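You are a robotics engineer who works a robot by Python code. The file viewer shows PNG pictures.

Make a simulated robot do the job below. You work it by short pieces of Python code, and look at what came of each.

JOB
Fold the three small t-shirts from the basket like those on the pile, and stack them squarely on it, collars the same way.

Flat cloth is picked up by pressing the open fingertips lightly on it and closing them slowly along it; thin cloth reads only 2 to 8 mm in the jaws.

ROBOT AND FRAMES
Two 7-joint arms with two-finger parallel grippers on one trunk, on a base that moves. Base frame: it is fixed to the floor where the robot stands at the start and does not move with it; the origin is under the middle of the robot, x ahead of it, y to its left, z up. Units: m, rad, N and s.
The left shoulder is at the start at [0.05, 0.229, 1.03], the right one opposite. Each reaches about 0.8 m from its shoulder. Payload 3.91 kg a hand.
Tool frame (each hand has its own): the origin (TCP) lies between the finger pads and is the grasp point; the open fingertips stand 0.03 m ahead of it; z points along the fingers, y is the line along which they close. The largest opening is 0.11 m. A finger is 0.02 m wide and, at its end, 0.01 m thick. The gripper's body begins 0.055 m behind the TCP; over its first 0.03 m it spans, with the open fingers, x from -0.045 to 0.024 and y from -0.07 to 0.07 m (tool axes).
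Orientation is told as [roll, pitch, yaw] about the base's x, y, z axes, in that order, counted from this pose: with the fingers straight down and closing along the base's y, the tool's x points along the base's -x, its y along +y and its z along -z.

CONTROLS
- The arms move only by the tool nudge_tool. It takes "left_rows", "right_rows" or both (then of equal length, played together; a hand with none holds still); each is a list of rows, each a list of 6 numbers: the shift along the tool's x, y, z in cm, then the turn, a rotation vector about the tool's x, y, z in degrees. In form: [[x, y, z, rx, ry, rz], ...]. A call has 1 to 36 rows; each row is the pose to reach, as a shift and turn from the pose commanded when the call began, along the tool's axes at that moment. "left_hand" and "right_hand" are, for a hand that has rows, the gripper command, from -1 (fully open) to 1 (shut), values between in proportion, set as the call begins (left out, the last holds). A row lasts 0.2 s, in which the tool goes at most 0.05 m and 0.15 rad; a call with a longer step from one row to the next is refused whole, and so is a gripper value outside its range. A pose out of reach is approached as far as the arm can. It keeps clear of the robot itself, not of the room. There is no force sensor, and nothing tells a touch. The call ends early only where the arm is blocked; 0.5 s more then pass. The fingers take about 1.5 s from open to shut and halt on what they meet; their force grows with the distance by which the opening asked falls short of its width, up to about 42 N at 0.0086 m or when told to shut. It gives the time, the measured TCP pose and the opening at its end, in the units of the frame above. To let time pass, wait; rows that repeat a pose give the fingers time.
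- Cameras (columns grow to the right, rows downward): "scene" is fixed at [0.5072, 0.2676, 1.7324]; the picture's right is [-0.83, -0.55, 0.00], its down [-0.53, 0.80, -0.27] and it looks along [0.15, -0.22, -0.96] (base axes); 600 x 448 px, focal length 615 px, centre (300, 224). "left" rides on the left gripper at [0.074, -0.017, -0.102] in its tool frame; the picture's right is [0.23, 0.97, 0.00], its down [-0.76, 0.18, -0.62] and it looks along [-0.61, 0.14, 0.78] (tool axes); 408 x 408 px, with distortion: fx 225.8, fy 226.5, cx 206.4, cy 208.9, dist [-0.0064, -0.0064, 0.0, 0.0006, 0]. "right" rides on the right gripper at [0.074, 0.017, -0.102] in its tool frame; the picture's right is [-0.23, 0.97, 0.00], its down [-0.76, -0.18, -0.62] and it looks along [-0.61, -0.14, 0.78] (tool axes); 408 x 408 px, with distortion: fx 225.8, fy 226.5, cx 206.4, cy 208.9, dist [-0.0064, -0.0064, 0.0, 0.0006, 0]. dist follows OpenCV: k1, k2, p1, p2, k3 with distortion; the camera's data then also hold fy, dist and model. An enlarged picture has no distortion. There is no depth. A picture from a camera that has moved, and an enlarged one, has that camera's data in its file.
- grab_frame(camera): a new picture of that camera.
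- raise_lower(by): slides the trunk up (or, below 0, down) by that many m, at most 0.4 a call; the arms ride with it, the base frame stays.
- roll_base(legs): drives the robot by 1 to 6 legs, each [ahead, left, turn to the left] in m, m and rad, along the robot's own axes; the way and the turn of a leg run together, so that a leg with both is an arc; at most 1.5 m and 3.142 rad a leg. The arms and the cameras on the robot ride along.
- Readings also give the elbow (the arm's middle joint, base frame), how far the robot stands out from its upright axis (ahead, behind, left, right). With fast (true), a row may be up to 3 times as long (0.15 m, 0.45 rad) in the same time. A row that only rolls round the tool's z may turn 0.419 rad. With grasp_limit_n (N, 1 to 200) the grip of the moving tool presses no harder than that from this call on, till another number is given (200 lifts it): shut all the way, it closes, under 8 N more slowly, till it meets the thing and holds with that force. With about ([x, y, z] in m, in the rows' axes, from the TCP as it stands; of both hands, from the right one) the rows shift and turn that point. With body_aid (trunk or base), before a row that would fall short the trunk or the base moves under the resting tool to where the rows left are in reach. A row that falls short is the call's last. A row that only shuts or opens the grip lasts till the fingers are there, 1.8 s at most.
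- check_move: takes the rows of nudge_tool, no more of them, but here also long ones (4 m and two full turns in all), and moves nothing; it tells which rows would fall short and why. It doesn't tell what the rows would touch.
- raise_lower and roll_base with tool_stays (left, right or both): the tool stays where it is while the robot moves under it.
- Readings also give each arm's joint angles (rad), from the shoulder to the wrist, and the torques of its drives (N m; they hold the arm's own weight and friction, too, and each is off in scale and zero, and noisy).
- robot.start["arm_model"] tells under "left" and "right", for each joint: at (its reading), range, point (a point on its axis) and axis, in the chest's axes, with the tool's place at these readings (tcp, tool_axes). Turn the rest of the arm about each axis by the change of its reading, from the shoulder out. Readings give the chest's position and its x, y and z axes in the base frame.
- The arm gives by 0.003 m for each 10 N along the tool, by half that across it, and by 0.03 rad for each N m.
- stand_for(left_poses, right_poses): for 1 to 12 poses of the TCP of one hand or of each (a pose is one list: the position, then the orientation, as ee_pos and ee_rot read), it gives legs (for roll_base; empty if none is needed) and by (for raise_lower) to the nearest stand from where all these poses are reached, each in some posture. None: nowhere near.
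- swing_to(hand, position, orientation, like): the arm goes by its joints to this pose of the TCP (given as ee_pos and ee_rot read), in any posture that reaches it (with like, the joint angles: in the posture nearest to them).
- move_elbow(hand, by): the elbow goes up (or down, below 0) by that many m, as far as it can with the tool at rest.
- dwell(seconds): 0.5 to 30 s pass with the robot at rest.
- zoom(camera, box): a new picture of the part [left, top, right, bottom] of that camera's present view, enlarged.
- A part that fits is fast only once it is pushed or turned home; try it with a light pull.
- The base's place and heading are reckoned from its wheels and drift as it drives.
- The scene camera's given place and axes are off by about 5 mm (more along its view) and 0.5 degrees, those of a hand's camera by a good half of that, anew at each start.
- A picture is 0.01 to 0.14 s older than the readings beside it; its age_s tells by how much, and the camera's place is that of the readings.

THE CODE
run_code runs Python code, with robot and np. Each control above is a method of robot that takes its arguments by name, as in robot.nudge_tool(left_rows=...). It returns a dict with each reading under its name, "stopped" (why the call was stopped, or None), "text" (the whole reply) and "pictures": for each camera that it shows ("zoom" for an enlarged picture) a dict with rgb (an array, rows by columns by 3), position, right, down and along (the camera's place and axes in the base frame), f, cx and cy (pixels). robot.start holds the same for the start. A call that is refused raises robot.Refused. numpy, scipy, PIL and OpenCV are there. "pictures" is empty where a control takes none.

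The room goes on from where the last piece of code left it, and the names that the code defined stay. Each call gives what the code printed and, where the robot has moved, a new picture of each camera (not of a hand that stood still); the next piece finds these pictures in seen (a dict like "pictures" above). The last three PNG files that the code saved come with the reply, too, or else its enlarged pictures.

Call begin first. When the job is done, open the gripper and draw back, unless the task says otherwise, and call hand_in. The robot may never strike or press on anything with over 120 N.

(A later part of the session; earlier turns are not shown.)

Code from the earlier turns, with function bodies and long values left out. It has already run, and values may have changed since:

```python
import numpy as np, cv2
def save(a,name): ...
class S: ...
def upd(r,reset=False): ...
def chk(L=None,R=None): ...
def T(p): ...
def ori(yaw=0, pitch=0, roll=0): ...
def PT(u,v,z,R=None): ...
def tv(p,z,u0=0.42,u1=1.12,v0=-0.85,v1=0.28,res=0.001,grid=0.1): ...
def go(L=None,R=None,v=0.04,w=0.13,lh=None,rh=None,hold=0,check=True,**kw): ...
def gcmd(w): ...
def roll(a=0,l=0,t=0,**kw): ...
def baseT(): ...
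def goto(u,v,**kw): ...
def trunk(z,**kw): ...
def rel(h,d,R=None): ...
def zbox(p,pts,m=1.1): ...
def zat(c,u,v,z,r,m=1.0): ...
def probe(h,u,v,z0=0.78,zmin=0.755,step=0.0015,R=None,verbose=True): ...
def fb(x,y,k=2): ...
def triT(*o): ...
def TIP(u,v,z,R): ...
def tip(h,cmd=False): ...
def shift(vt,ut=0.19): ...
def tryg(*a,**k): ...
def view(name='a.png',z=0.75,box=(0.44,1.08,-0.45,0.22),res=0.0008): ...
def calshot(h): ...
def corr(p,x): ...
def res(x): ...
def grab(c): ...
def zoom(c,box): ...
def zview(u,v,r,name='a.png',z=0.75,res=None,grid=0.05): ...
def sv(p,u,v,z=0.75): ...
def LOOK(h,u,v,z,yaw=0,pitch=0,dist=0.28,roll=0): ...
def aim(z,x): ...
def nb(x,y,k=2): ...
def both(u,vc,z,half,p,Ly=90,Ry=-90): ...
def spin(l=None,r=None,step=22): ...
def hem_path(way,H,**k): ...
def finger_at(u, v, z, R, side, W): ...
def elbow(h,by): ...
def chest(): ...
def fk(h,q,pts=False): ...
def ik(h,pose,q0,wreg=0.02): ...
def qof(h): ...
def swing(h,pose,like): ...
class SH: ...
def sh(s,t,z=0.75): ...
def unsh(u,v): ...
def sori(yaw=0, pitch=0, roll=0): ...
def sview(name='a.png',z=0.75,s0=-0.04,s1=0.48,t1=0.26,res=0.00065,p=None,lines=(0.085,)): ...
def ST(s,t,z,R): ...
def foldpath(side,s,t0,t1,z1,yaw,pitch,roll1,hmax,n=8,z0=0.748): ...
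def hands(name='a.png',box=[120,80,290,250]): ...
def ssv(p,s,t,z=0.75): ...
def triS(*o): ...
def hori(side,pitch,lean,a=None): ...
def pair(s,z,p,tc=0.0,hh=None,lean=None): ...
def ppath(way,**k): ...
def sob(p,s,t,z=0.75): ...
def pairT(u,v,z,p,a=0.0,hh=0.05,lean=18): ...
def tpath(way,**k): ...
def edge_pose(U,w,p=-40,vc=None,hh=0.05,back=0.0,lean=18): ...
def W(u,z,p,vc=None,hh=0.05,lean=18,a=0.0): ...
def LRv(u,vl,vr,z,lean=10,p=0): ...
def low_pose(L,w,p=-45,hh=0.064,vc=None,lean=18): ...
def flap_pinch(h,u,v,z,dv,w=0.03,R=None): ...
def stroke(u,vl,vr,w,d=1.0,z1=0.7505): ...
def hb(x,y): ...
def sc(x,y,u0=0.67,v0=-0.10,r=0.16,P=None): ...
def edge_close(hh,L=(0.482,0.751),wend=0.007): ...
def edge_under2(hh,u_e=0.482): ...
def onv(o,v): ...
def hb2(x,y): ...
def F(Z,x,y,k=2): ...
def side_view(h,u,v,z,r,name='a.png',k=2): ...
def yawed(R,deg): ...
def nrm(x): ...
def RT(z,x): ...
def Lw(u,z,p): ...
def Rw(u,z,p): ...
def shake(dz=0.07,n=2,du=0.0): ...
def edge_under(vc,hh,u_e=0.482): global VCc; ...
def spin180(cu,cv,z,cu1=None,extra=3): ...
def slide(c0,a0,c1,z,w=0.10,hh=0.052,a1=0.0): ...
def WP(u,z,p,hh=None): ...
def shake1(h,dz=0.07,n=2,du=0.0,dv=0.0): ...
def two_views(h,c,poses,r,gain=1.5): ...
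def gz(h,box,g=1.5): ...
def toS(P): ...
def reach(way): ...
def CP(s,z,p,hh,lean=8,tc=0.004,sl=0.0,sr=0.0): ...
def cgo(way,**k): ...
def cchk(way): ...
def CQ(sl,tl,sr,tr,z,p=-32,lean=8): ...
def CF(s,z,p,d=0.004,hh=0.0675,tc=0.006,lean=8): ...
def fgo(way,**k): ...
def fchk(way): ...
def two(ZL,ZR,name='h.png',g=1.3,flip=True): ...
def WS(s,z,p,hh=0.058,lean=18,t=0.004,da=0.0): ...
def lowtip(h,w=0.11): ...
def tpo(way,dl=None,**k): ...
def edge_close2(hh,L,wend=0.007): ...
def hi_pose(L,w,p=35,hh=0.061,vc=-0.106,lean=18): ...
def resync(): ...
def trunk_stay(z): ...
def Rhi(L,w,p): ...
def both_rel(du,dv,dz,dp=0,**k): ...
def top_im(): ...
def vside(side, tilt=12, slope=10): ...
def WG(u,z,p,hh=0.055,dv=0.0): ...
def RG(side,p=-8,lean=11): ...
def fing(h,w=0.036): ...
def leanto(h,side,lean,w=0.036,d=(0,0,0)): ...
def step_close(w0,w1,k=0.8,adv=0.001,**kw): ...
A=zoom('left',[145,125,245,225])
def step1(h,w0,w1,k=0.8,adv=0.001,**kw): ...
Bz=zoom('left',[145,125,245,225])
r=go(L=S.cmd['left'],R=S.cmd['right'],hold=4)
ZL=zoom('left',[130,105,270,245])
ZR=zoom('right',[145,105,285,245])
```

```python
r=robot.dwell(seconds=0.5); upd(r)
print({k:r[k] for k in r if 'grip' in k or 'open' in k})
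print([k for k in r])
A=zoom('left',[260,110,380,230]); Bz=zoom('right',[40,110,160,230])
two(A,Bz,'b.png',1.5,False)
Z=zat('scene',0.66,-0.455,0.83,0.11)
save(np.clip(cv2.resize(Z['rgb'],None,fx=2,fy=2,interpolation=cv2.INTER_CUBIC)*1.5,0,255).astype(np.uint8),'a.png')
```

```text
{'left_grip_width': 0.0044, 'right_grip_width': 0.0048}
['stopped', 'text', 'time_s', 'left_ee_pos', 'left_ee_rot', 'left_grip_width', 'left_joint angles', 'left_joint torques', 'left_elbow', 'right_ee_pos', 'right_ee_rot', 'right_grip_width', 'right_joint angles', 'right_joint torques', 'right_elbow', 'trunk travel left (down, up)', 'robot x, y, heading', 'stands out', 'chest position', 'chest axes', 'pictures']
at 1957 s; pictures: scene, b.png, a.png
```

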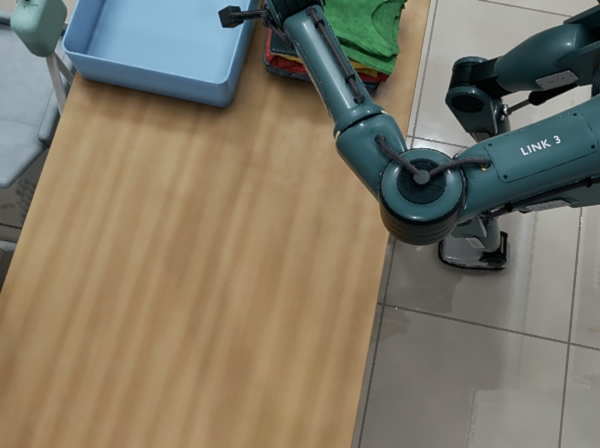

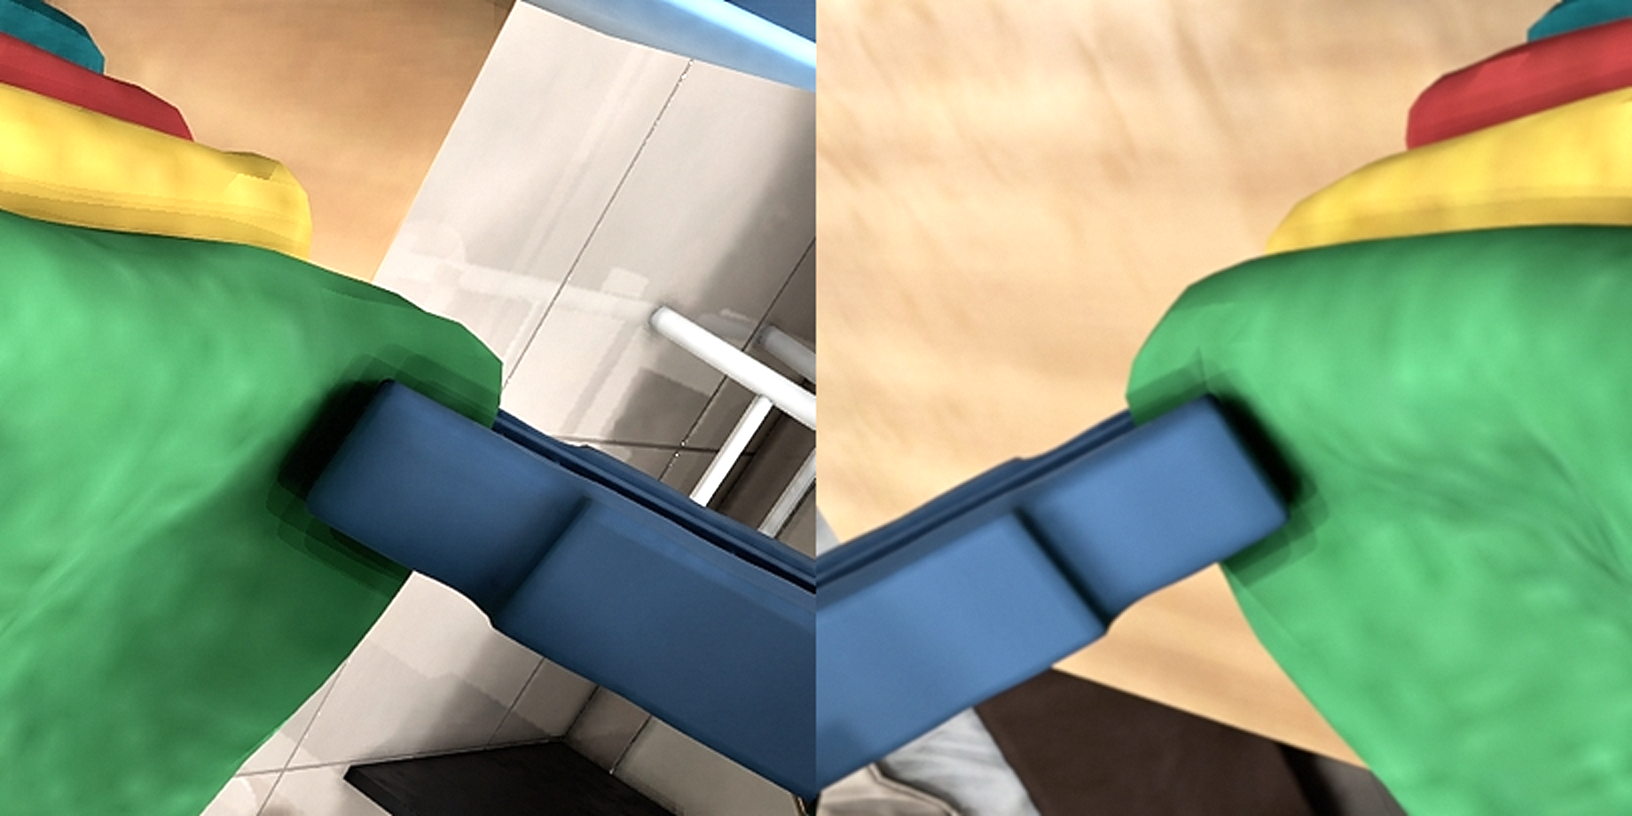

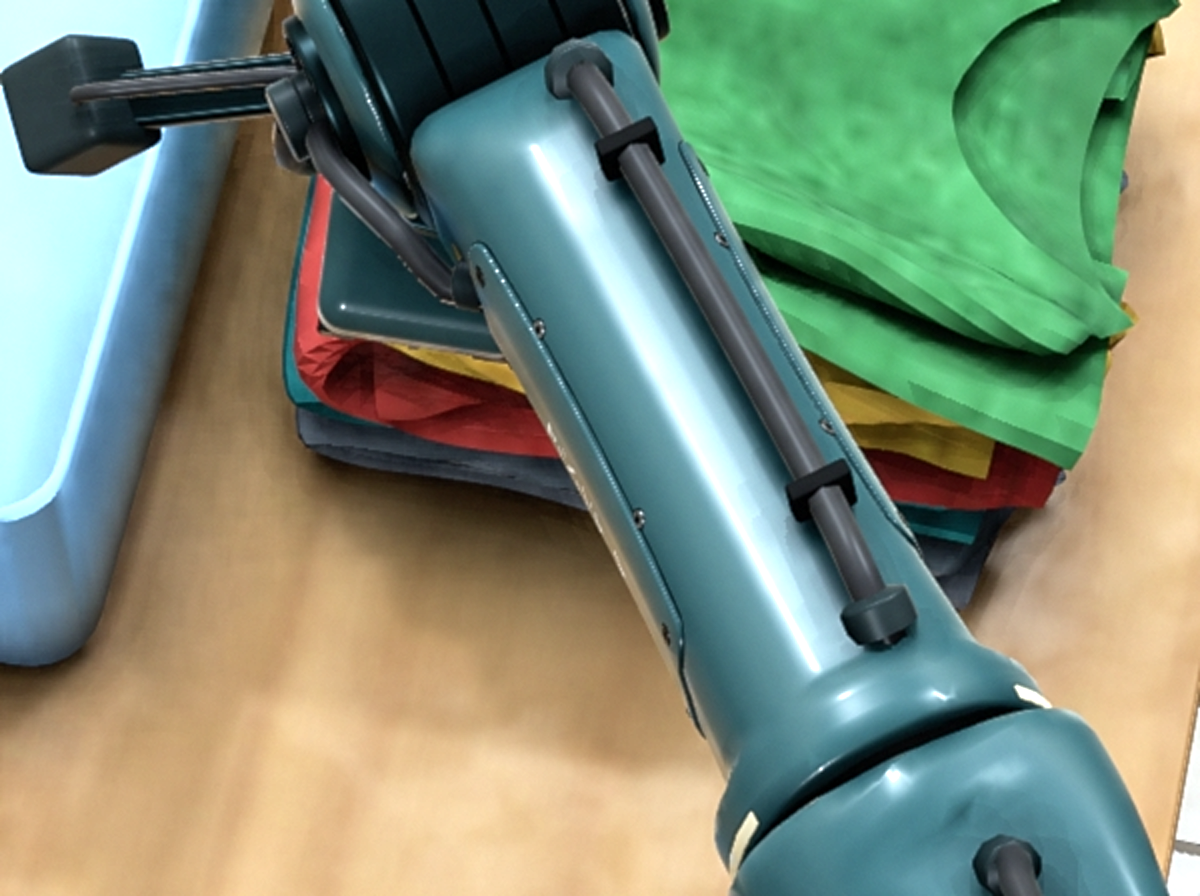

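```python
def nearv():
    return zat('scene',0.565,-0.50,0.83,0.05)
Z0=nearv()
both_rel(0.007,0,0.0,v=0.003,hold=2)
Z1=nearv()
save(np.clip(cv2.resize(np.hstack([Z0['rgb'],Z1['rgb']]),None,fx=1.5,fy=1.5,interpolation=cv2.INTER_CUBIC)*1.4,0,255).astype(np.uint8),'a.png')
ZL=zoom('left',[130,105,270,245]); ZR=zoom('right',[145,105,285,245])
two(ZL,ZR,'h0.png',1.6,False); print(tip('left'),tip('right'))
```

```text
[ 0.7239 -0.4804  0.8724] [ 0.7333 -0.6074  0.8676]
at 1959 s; pictures: scene, right, left, a.png, h0.png
```

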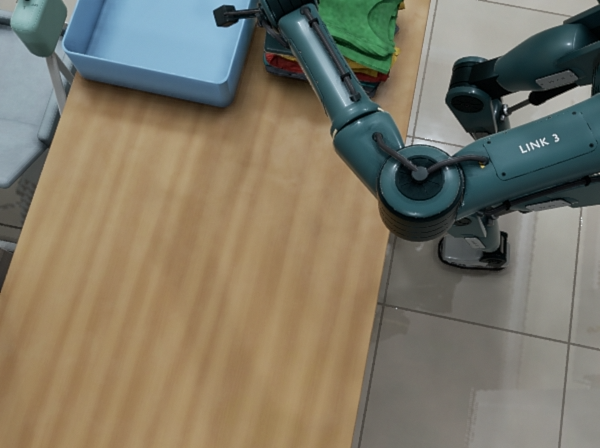

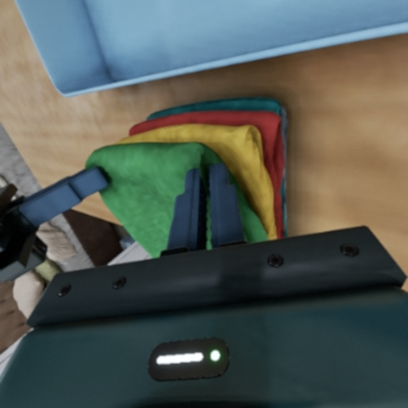

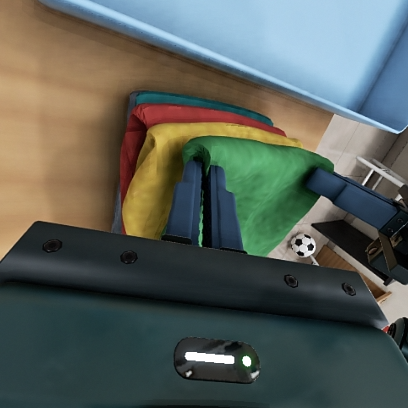

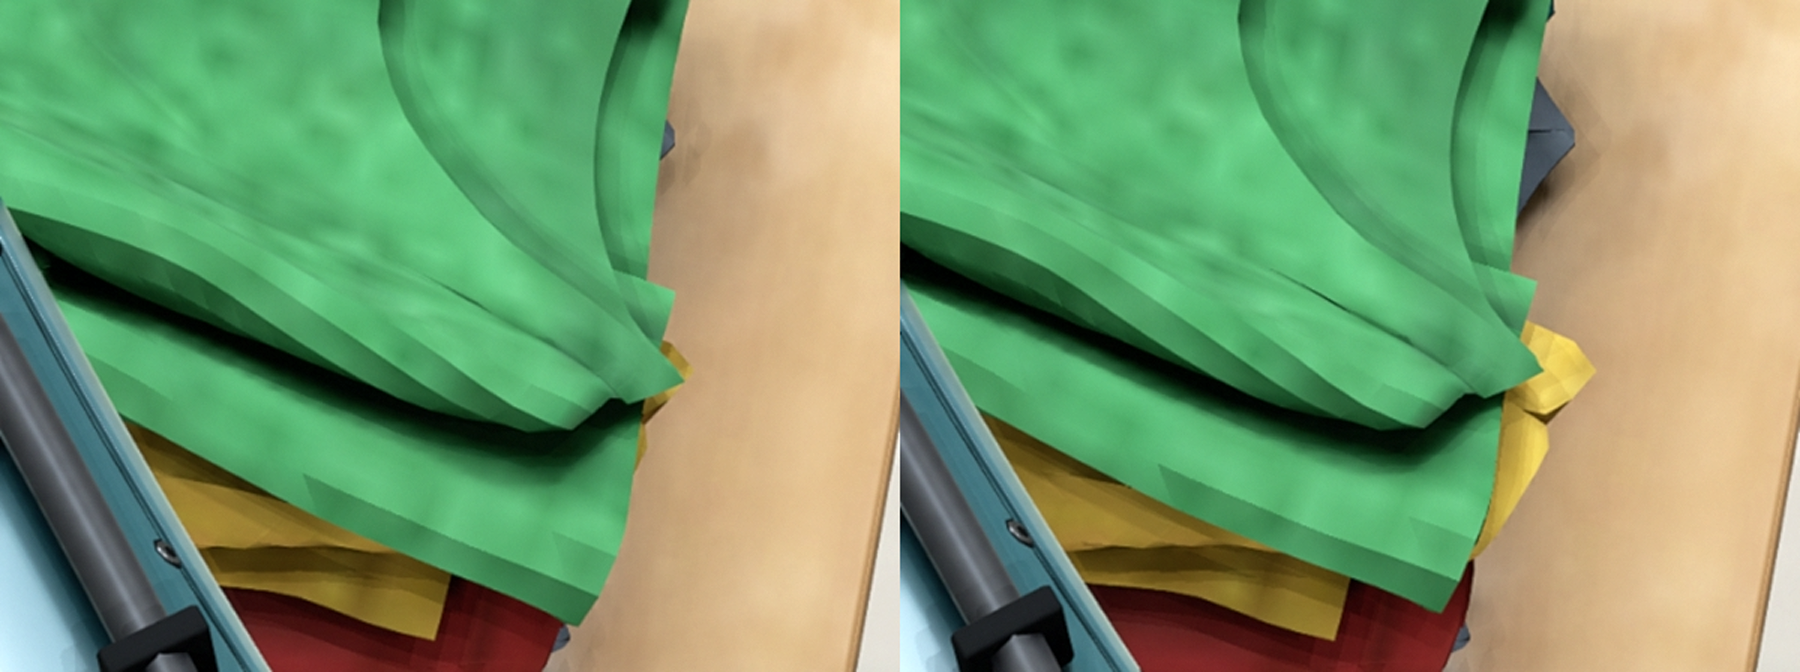

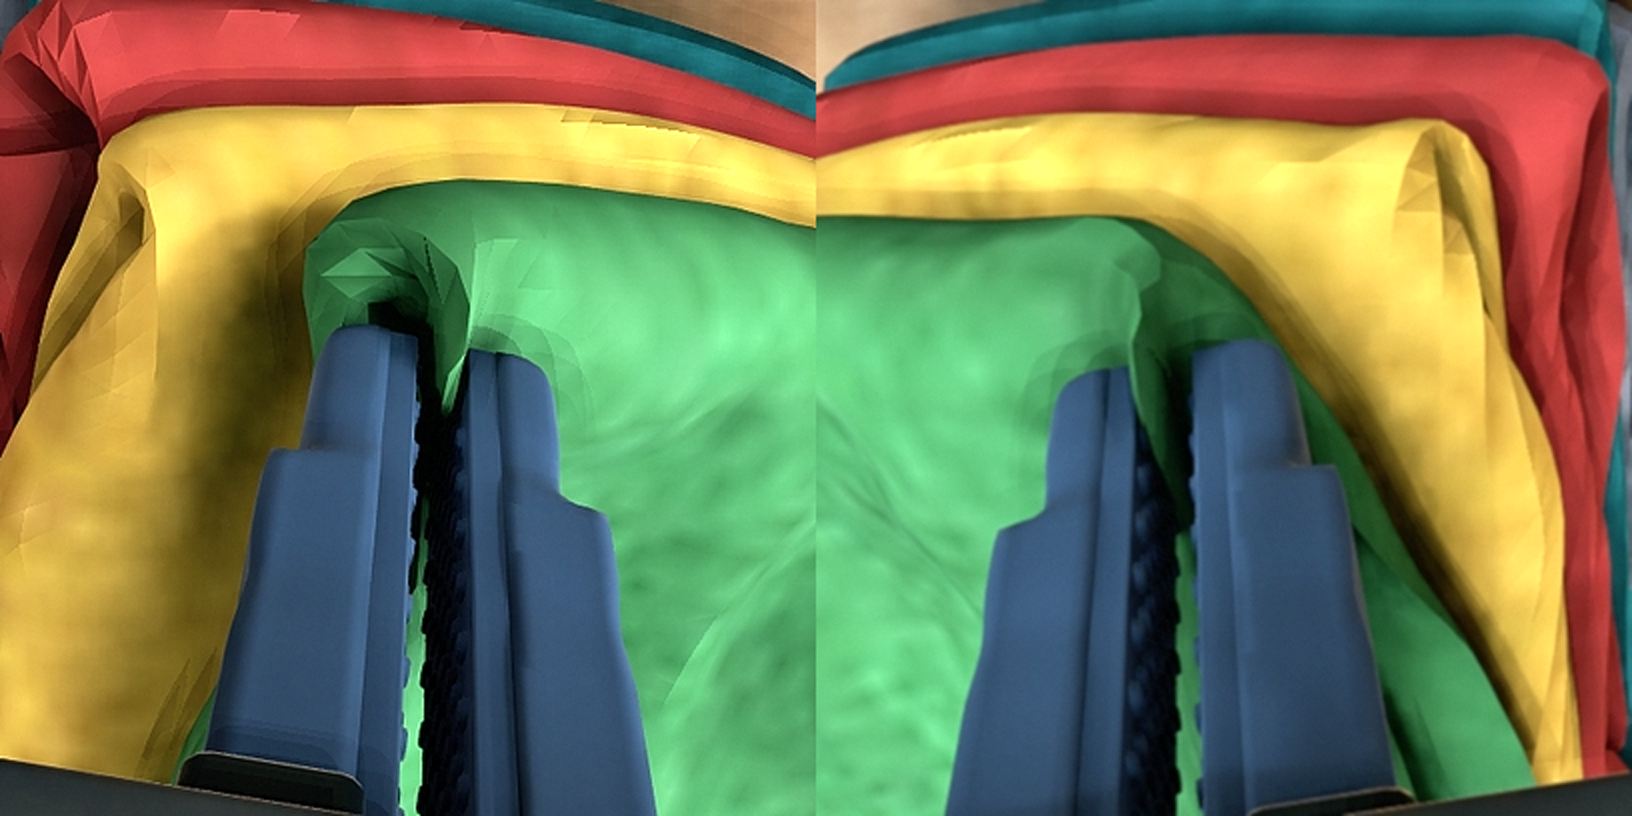

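```python
both_rel(0.008,0,0.0,v=0.003,hold=2)
Z2=nearv()
save(np.clip(cv2.resize(np.hstack([Z0['rgb'],Z2['rgb']]),None,fx=1.5,fy=1.5,interpolation=cv2.INTER_CUBIC)*1.4,0,255).astype(np.uint8),'a.png')
ZL=zoom('left',[90,60,330,300]); ZR=zoom('right',[80,60,320,300])
two(ZL,ZR,'h0.png',1.4,False); print(tip('left'),tip('right'))
```

```text
[ 0.7328 -0.4812  0.8725] [ 0.7409 -0.6081  0.8674]
at 1960 s; pictures: scene, right, left, a.png, h0.png
```

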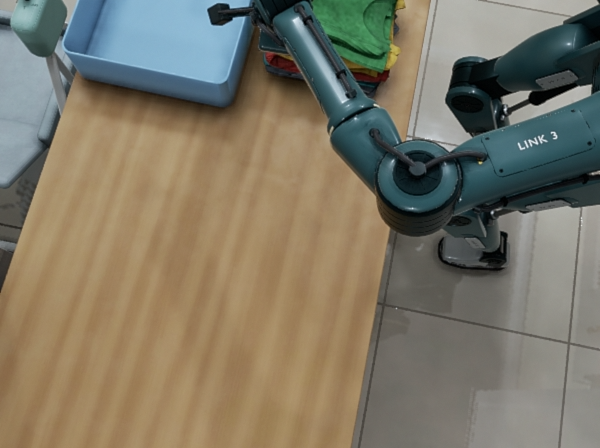

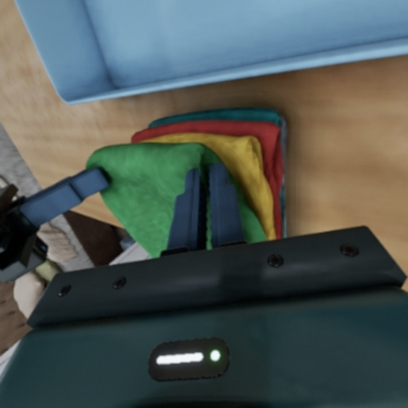

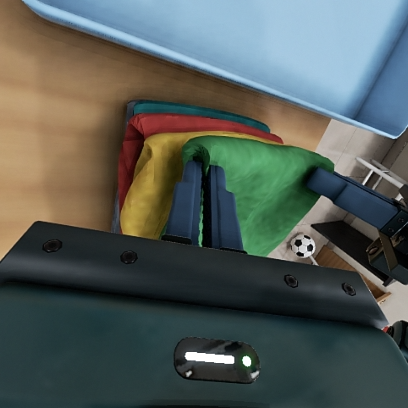

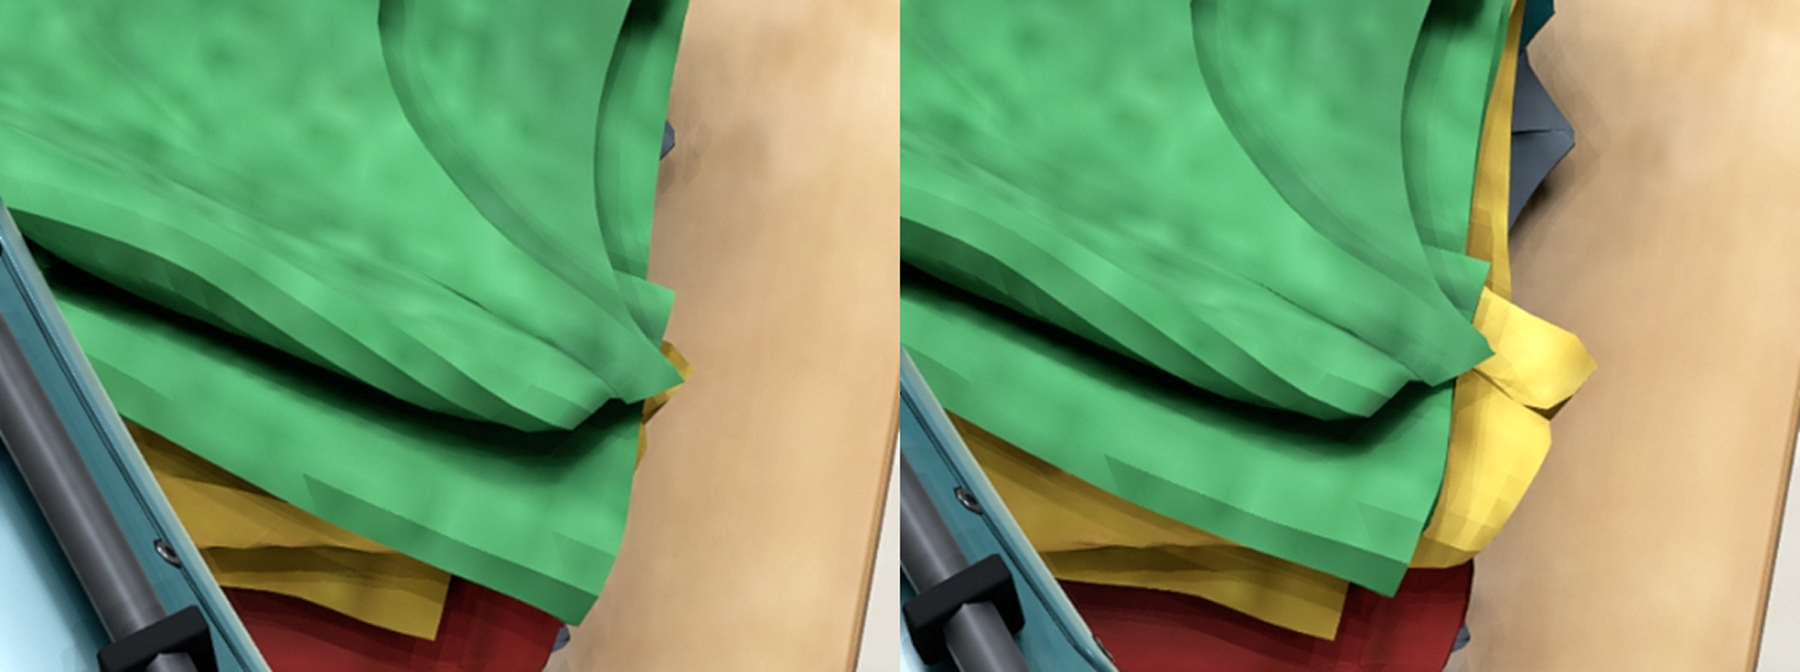

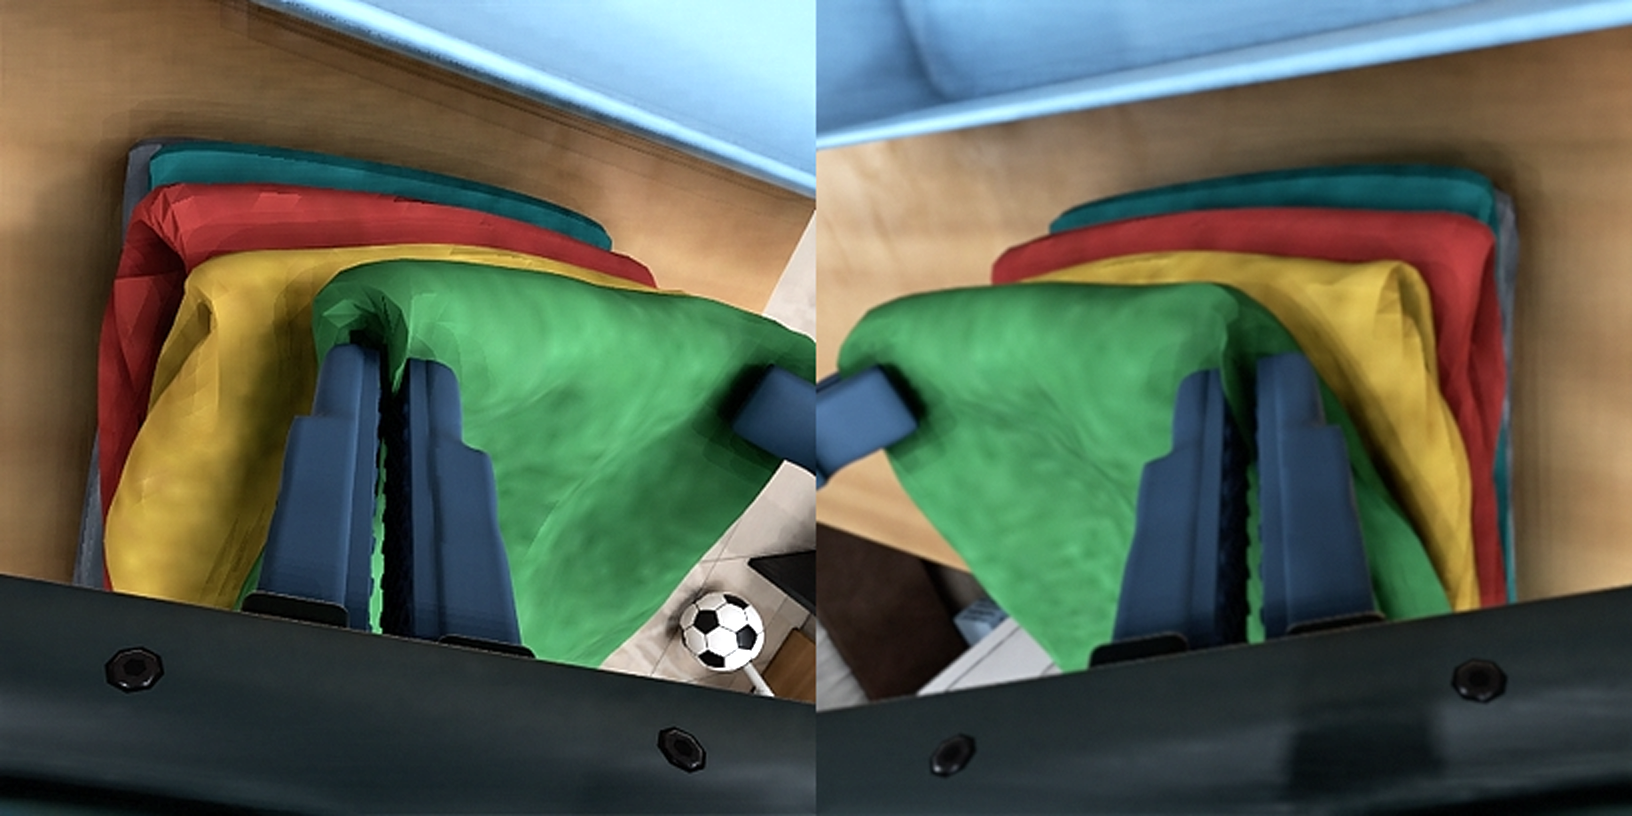

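```python
def rel1(h,d):
    P,R=S.cmd[h]; t=T(P+0.03*R[:,2])+np.array(d); return TIP(*t,R)
go(L=rel1('left',(0,0.003,-0.011)),R=rel1('right',(0,-0.002,-0.008)),v=0.004,hold=1)
go(L=rel1('left',(0,0.003,0)),R=rel1('right',(0,-0.003,0)),v=0.002,lh=gcmd(0.022),rh=gcmd(0.022),hold=5,grasp_limit_n=200)
def back(h,d):
    P,R=S.cmd[h]; return (P-d*R[:,2],R)
go(L=back('left',0.045),R=back('right',0.045),v=0.008,hold=2)
ZL=zoom('left',[90,60,330,300]); ZR=zoom('right',[80,60,320,300])
two(ZL,ZR,'h0.png',1.4,False); print(tip('left'),tip('right'))
```

```text
[ 0.7254 -0.4556  0.9008] [ 0.7365 -0.6365  0.8978]
at 1964 s; pictures: scene, right, left, h0.png
```

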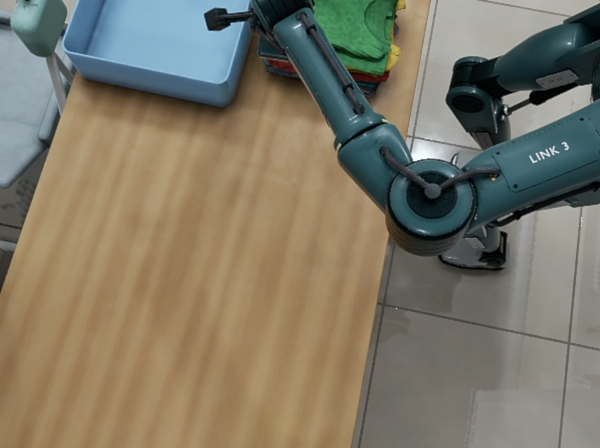

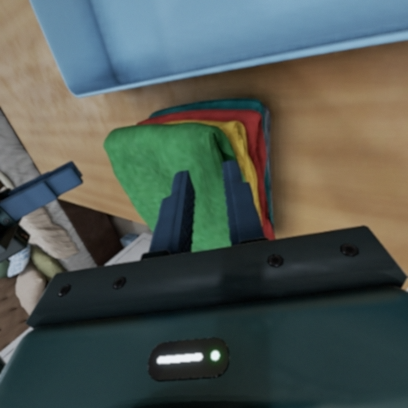

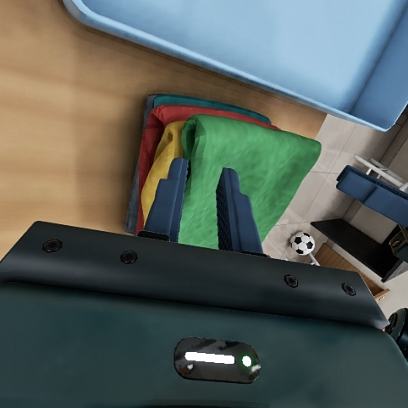

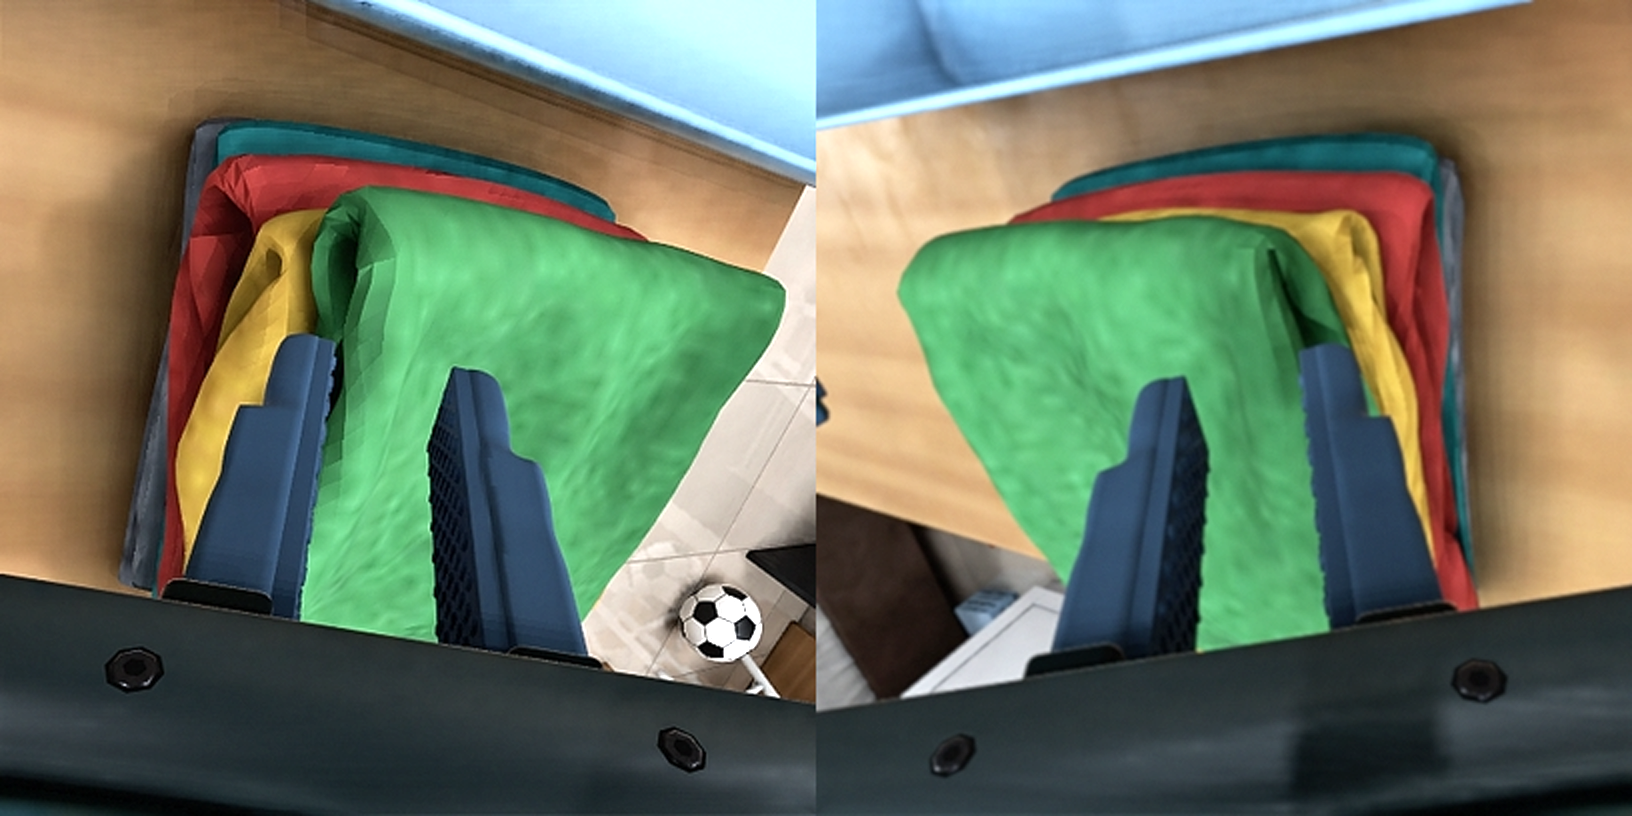

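```python
go(L=TIP(0.70,-0.42,0.95,RG(1,-8,20)),R=TIP(0.70,-0.68,0.95,RG(-1,-8,20)),v=0.03)
go(L=TIP(0.64,-0.37,0.95,hori(1,0,25,0)),R=TIP(0.62,-0.73,0.95,hori(-1,0,25,0)),v=0.03,w=0.12)
go(L=TIP(0.64,-0.37,0.90,hori(1,0,45,0)),R=TIP(0.62,-0.73,0.90,hori(-1,0,45,0)),v=0.03,w=0.12,hold=2)
ZL=zat('left',0.65,-0.47,0.81,0.11); ZR=zat('right',0.65,-0.63,0.81,0.11)
two(ZL,ZR,'h0.png',1.3,True); print(tip('left'),tip('right'))
```

```text
[ 0.6383 -0.3715  0.9011] [ 0.6218 -0.7304  0.9022]
at 1970 s; pictures: scene, right, left, h0.png
```

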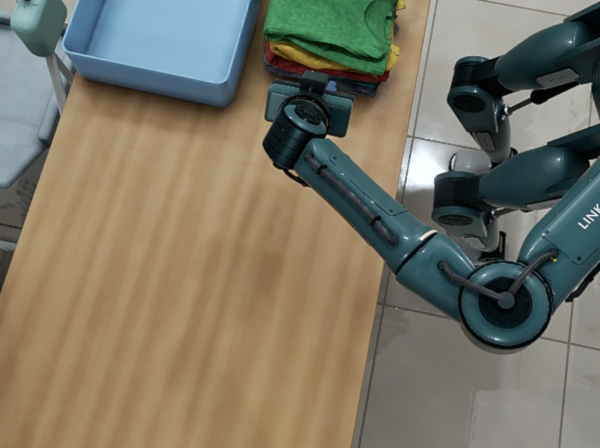

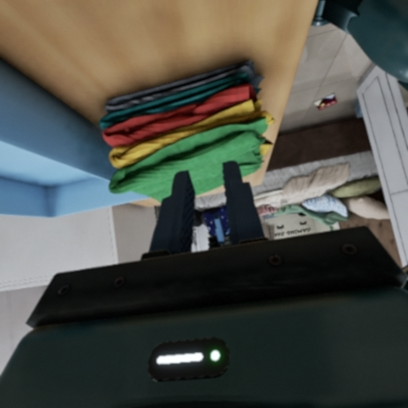

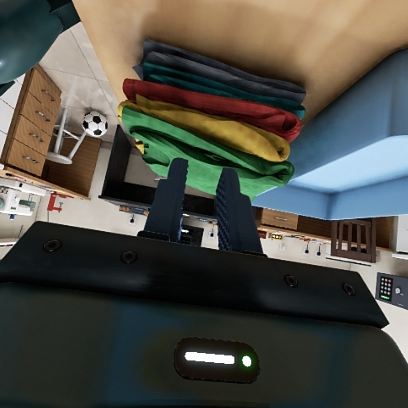

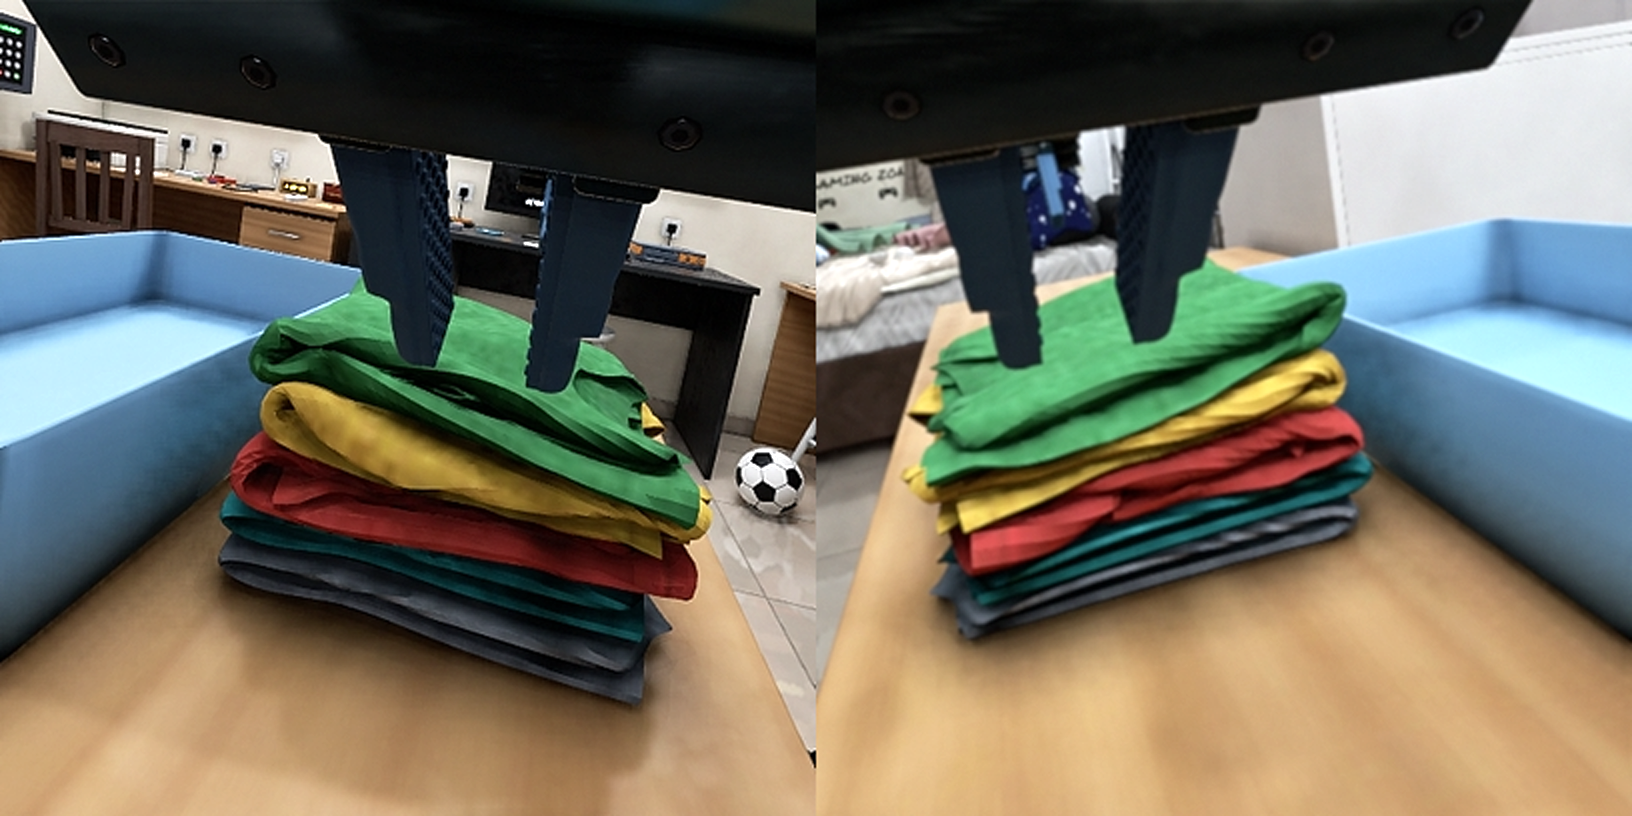

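```python
go(L=TIP(0.64,-0.35,0.99,hori(1,0,10,0)),R=TIP(0.62,-0.77,0.99,hori(-1,0,10,0)),v=0.035,w=0.13)
go(L=PT(0.70,-0.36,1.0,ori(0,-10)),R=PT(0.70,-0.82,1.0,ori(0,-10)),v=0.035,w=0.13,lh=gcmd(0.04),rh=gcmd(0.04))
print(baseT())
print(chk(L=PT(0.887,-0.380,0.842,ori(0,-22)),R=PT(0.886,-0.852,0.842,ori(0,-22))))
r=robot.dwell(seconds=0.5); upd(r); print(r['text'][:1500])
p=zview(0.75,-0.5,0.33,'a.png',z=0.845)
```

```text
(np.float64(0.1887416731587724), np.float64(-0.5564185751870863), np.float64(0.036263552317230496))
every row is in reach
None
time_s: 1975.1
left_ee_pos: [0.783, -0.076, 0.998]
left_ee_rot: [-0.006, -0.168, 0.375]
left_grip_width: 0.04
left_joint angles: [1.751, 0.698, -1.74, 1.672, 1.573, -1.4, 0.935]
left_joint torques: [12.73, -0.85, 4.66, -0.48, -0.09, 0.1, -0.14]
left_elbow: [0.4842, 0.0497, 1.2024]
right_ee_pos: [0.9533, -0.5018, 0.998]
right_ee_rot: [-0.001, -0.173, 0.382]
right_grip_width: 0.0398
right_joint angles: [1.255, 0.909, -1.065, 1.737, 1.293, -1.728, 0.759]
right_joint torques: [11.7, 1.82, 5.87, 1.86, -0.16, 0.12, -0.04]
right_elbow: [0.7905, -0.7728, 1.107]
trunk travel left (down, up): [-0.38, 0.123]
robot x, y, heading: [0.3811, -0.4472, 0.415]
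stands out: [0.552, 0.295, 0.479, 0.535]
chest position: [0.3783, -0.447, 1.1615]
chest axes: [[0.9164, 0.4003, 0.0], [-0.4003, 0.9164, 0.0], [0.0, 0.0, 1.0]]
at 1975 s; pictures: scene, right, left, a.png
```

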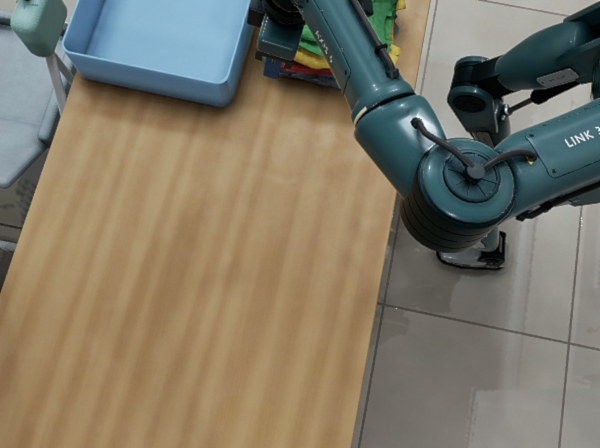

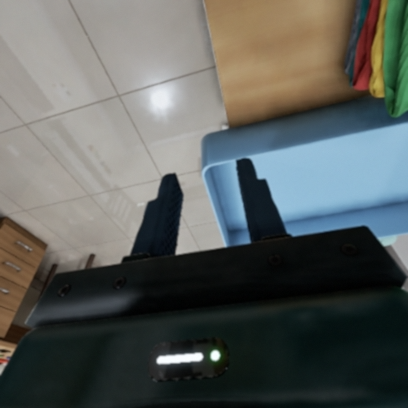

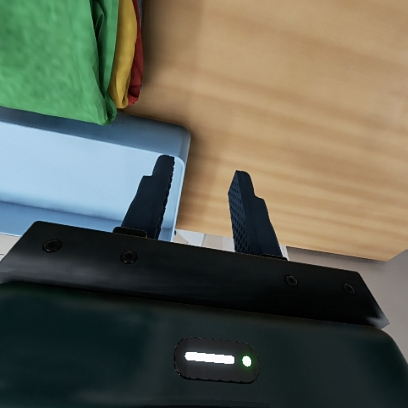

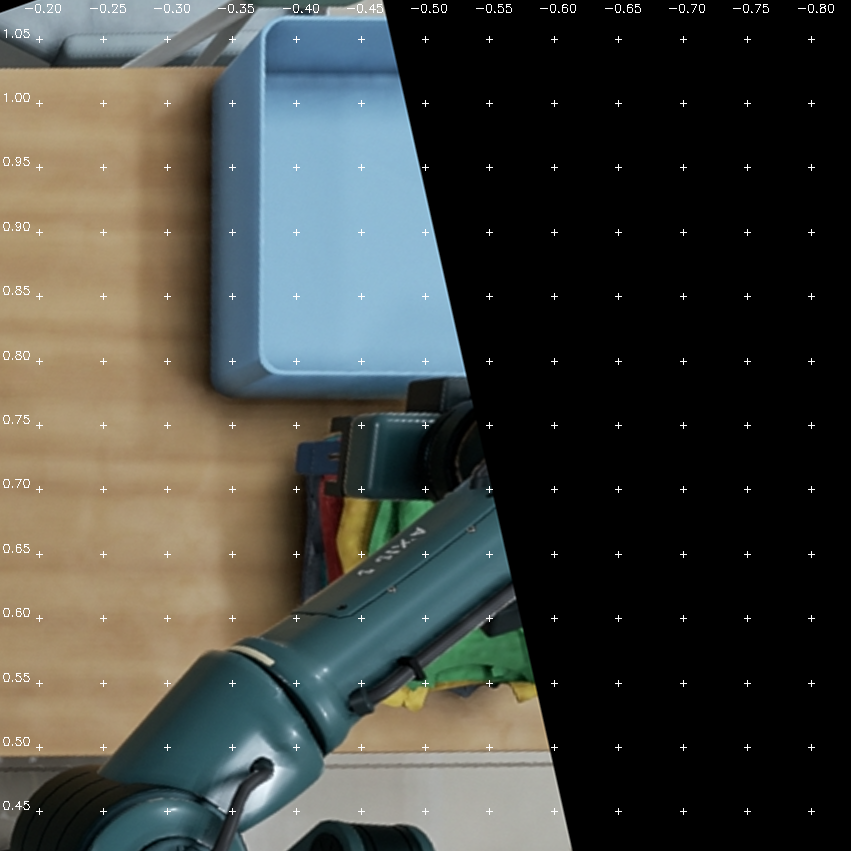

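```python
go(L=PT(0.887,-0.380,0.97,ori(0,-22)),R=PT(0.886,-0.852,0.97,ori(0,-22)),v=0.035)
r=go(L=PT(0.887,-0.380,0.905,ori(0,-22)),R=PT(0.886,-0.852,0.905,ori(0,-22)),v=0.025,hold=2)
r=robot.dwell(seconds=0.5); upd(r); print(T(np.array(r['left_elbow'])),T(np.array(r['right_elbow'])),r['chest position'])
print(tip('left'),tip('right'))
pl=grab('left'); pr=grab('right')
ZL=zoom('left',[90,40,330,280]); ZR=zoom('right',[80,40,320,280])
a=tv(ZL,0.845,0.76,0.98,-0.48,-0.28,res=0.0003,grid=0.02); b=tv(ZR,0.845,0.76,0.98,-0.95,-0.75,res=0.0003,grid=0.02)
h=min(a.shape[0],b.shape[0]); save(np.hstack([a[:h],b[:h]]),'a.png')
```

```text
[ 0.5362 -0.2787  1.1277] [ 0.5216 -0.905   1.087 ] [0.3807, -0.4464, 1.1636]
[ 0.8973 -0.3801  0.8761] [ 0.8969 -0.8498  0.876 ]
at 1980 s; pictures: scene, right, left, a.png
```

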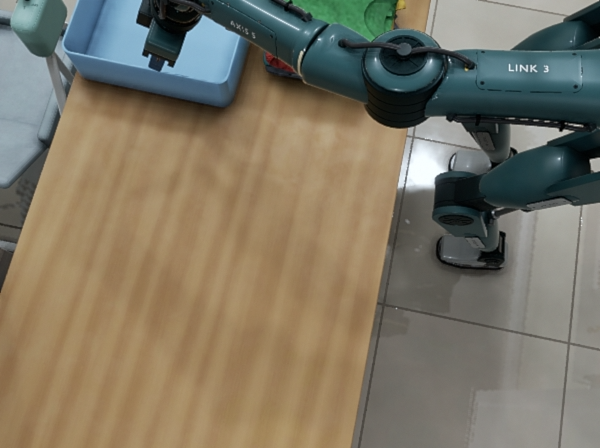

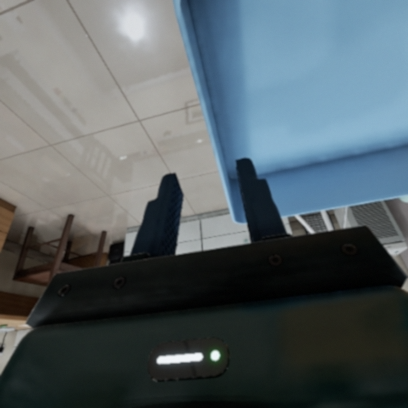

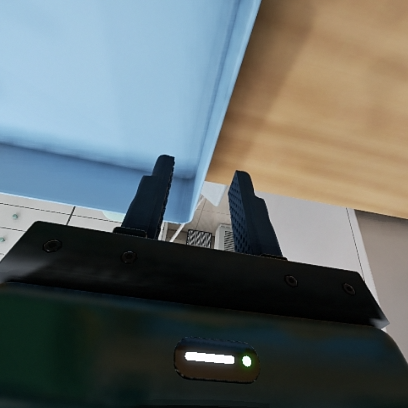

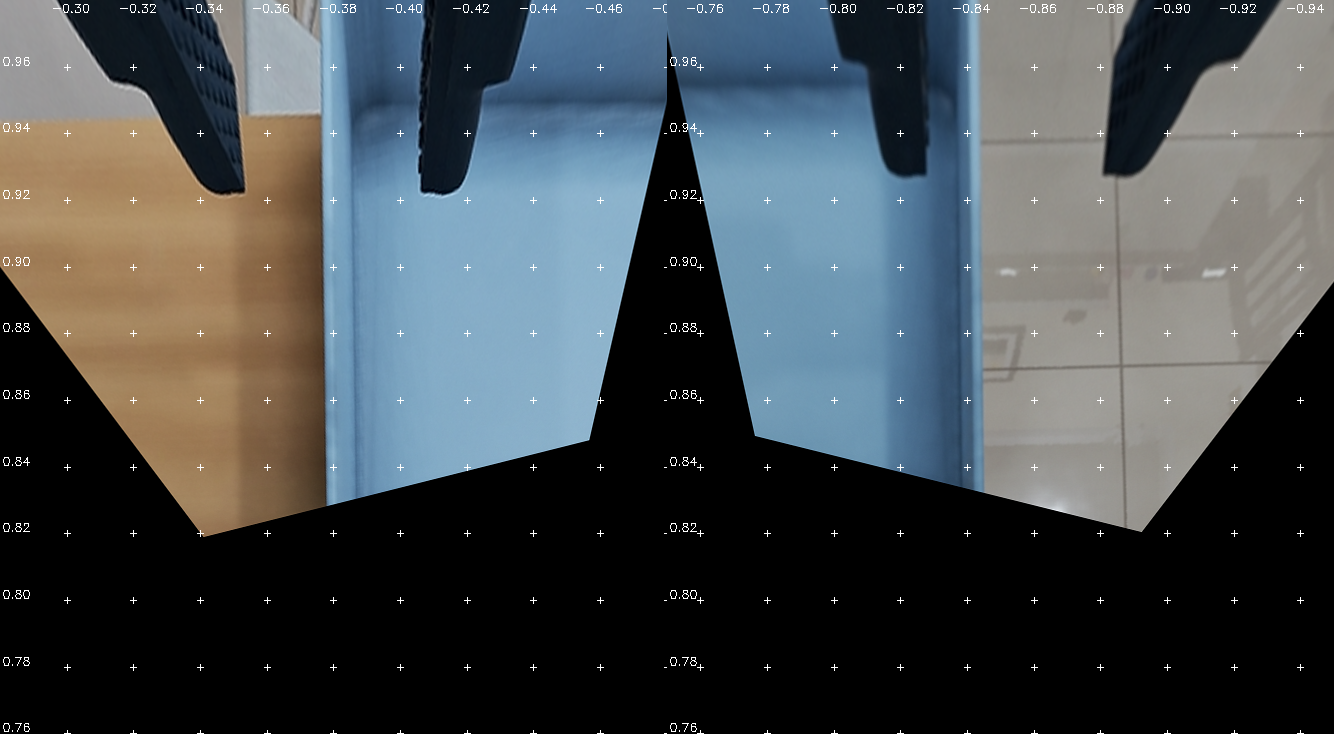

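```python
go(L=PT(0.890,-0.379,0.89,ori(0,-22)),R=PT(0.890,-0.845,0.89,ori(0,-22)),v=0.015)
r=go(L=PT(0.890,-0.379,0.842,ori(0,-22)),R=PT(0.890,-0.845,0.842,ori(0,-22)),v=0.015,hold=2)
print(tip('left'),tip('right'),r['stopped'])
ZL=zoom('left',[110,60,310,260]); ZR=zoom('right',[100,60,300,260])
two(ZL,ZR,'h0.png',1.2,True)
Z=zat('scene',0.82,-0.42,0.86,0.12); save(cv2.resize(Z['rgb'],None,fx=1.5,fy=1.5),'a.png')
```

```text
[ 0.8983 -0.3793  0.8115] [ 0.902  -0.8418  0.8139] None
at 1982 s; pictures: scene, right, left, h0.png, a.png
```

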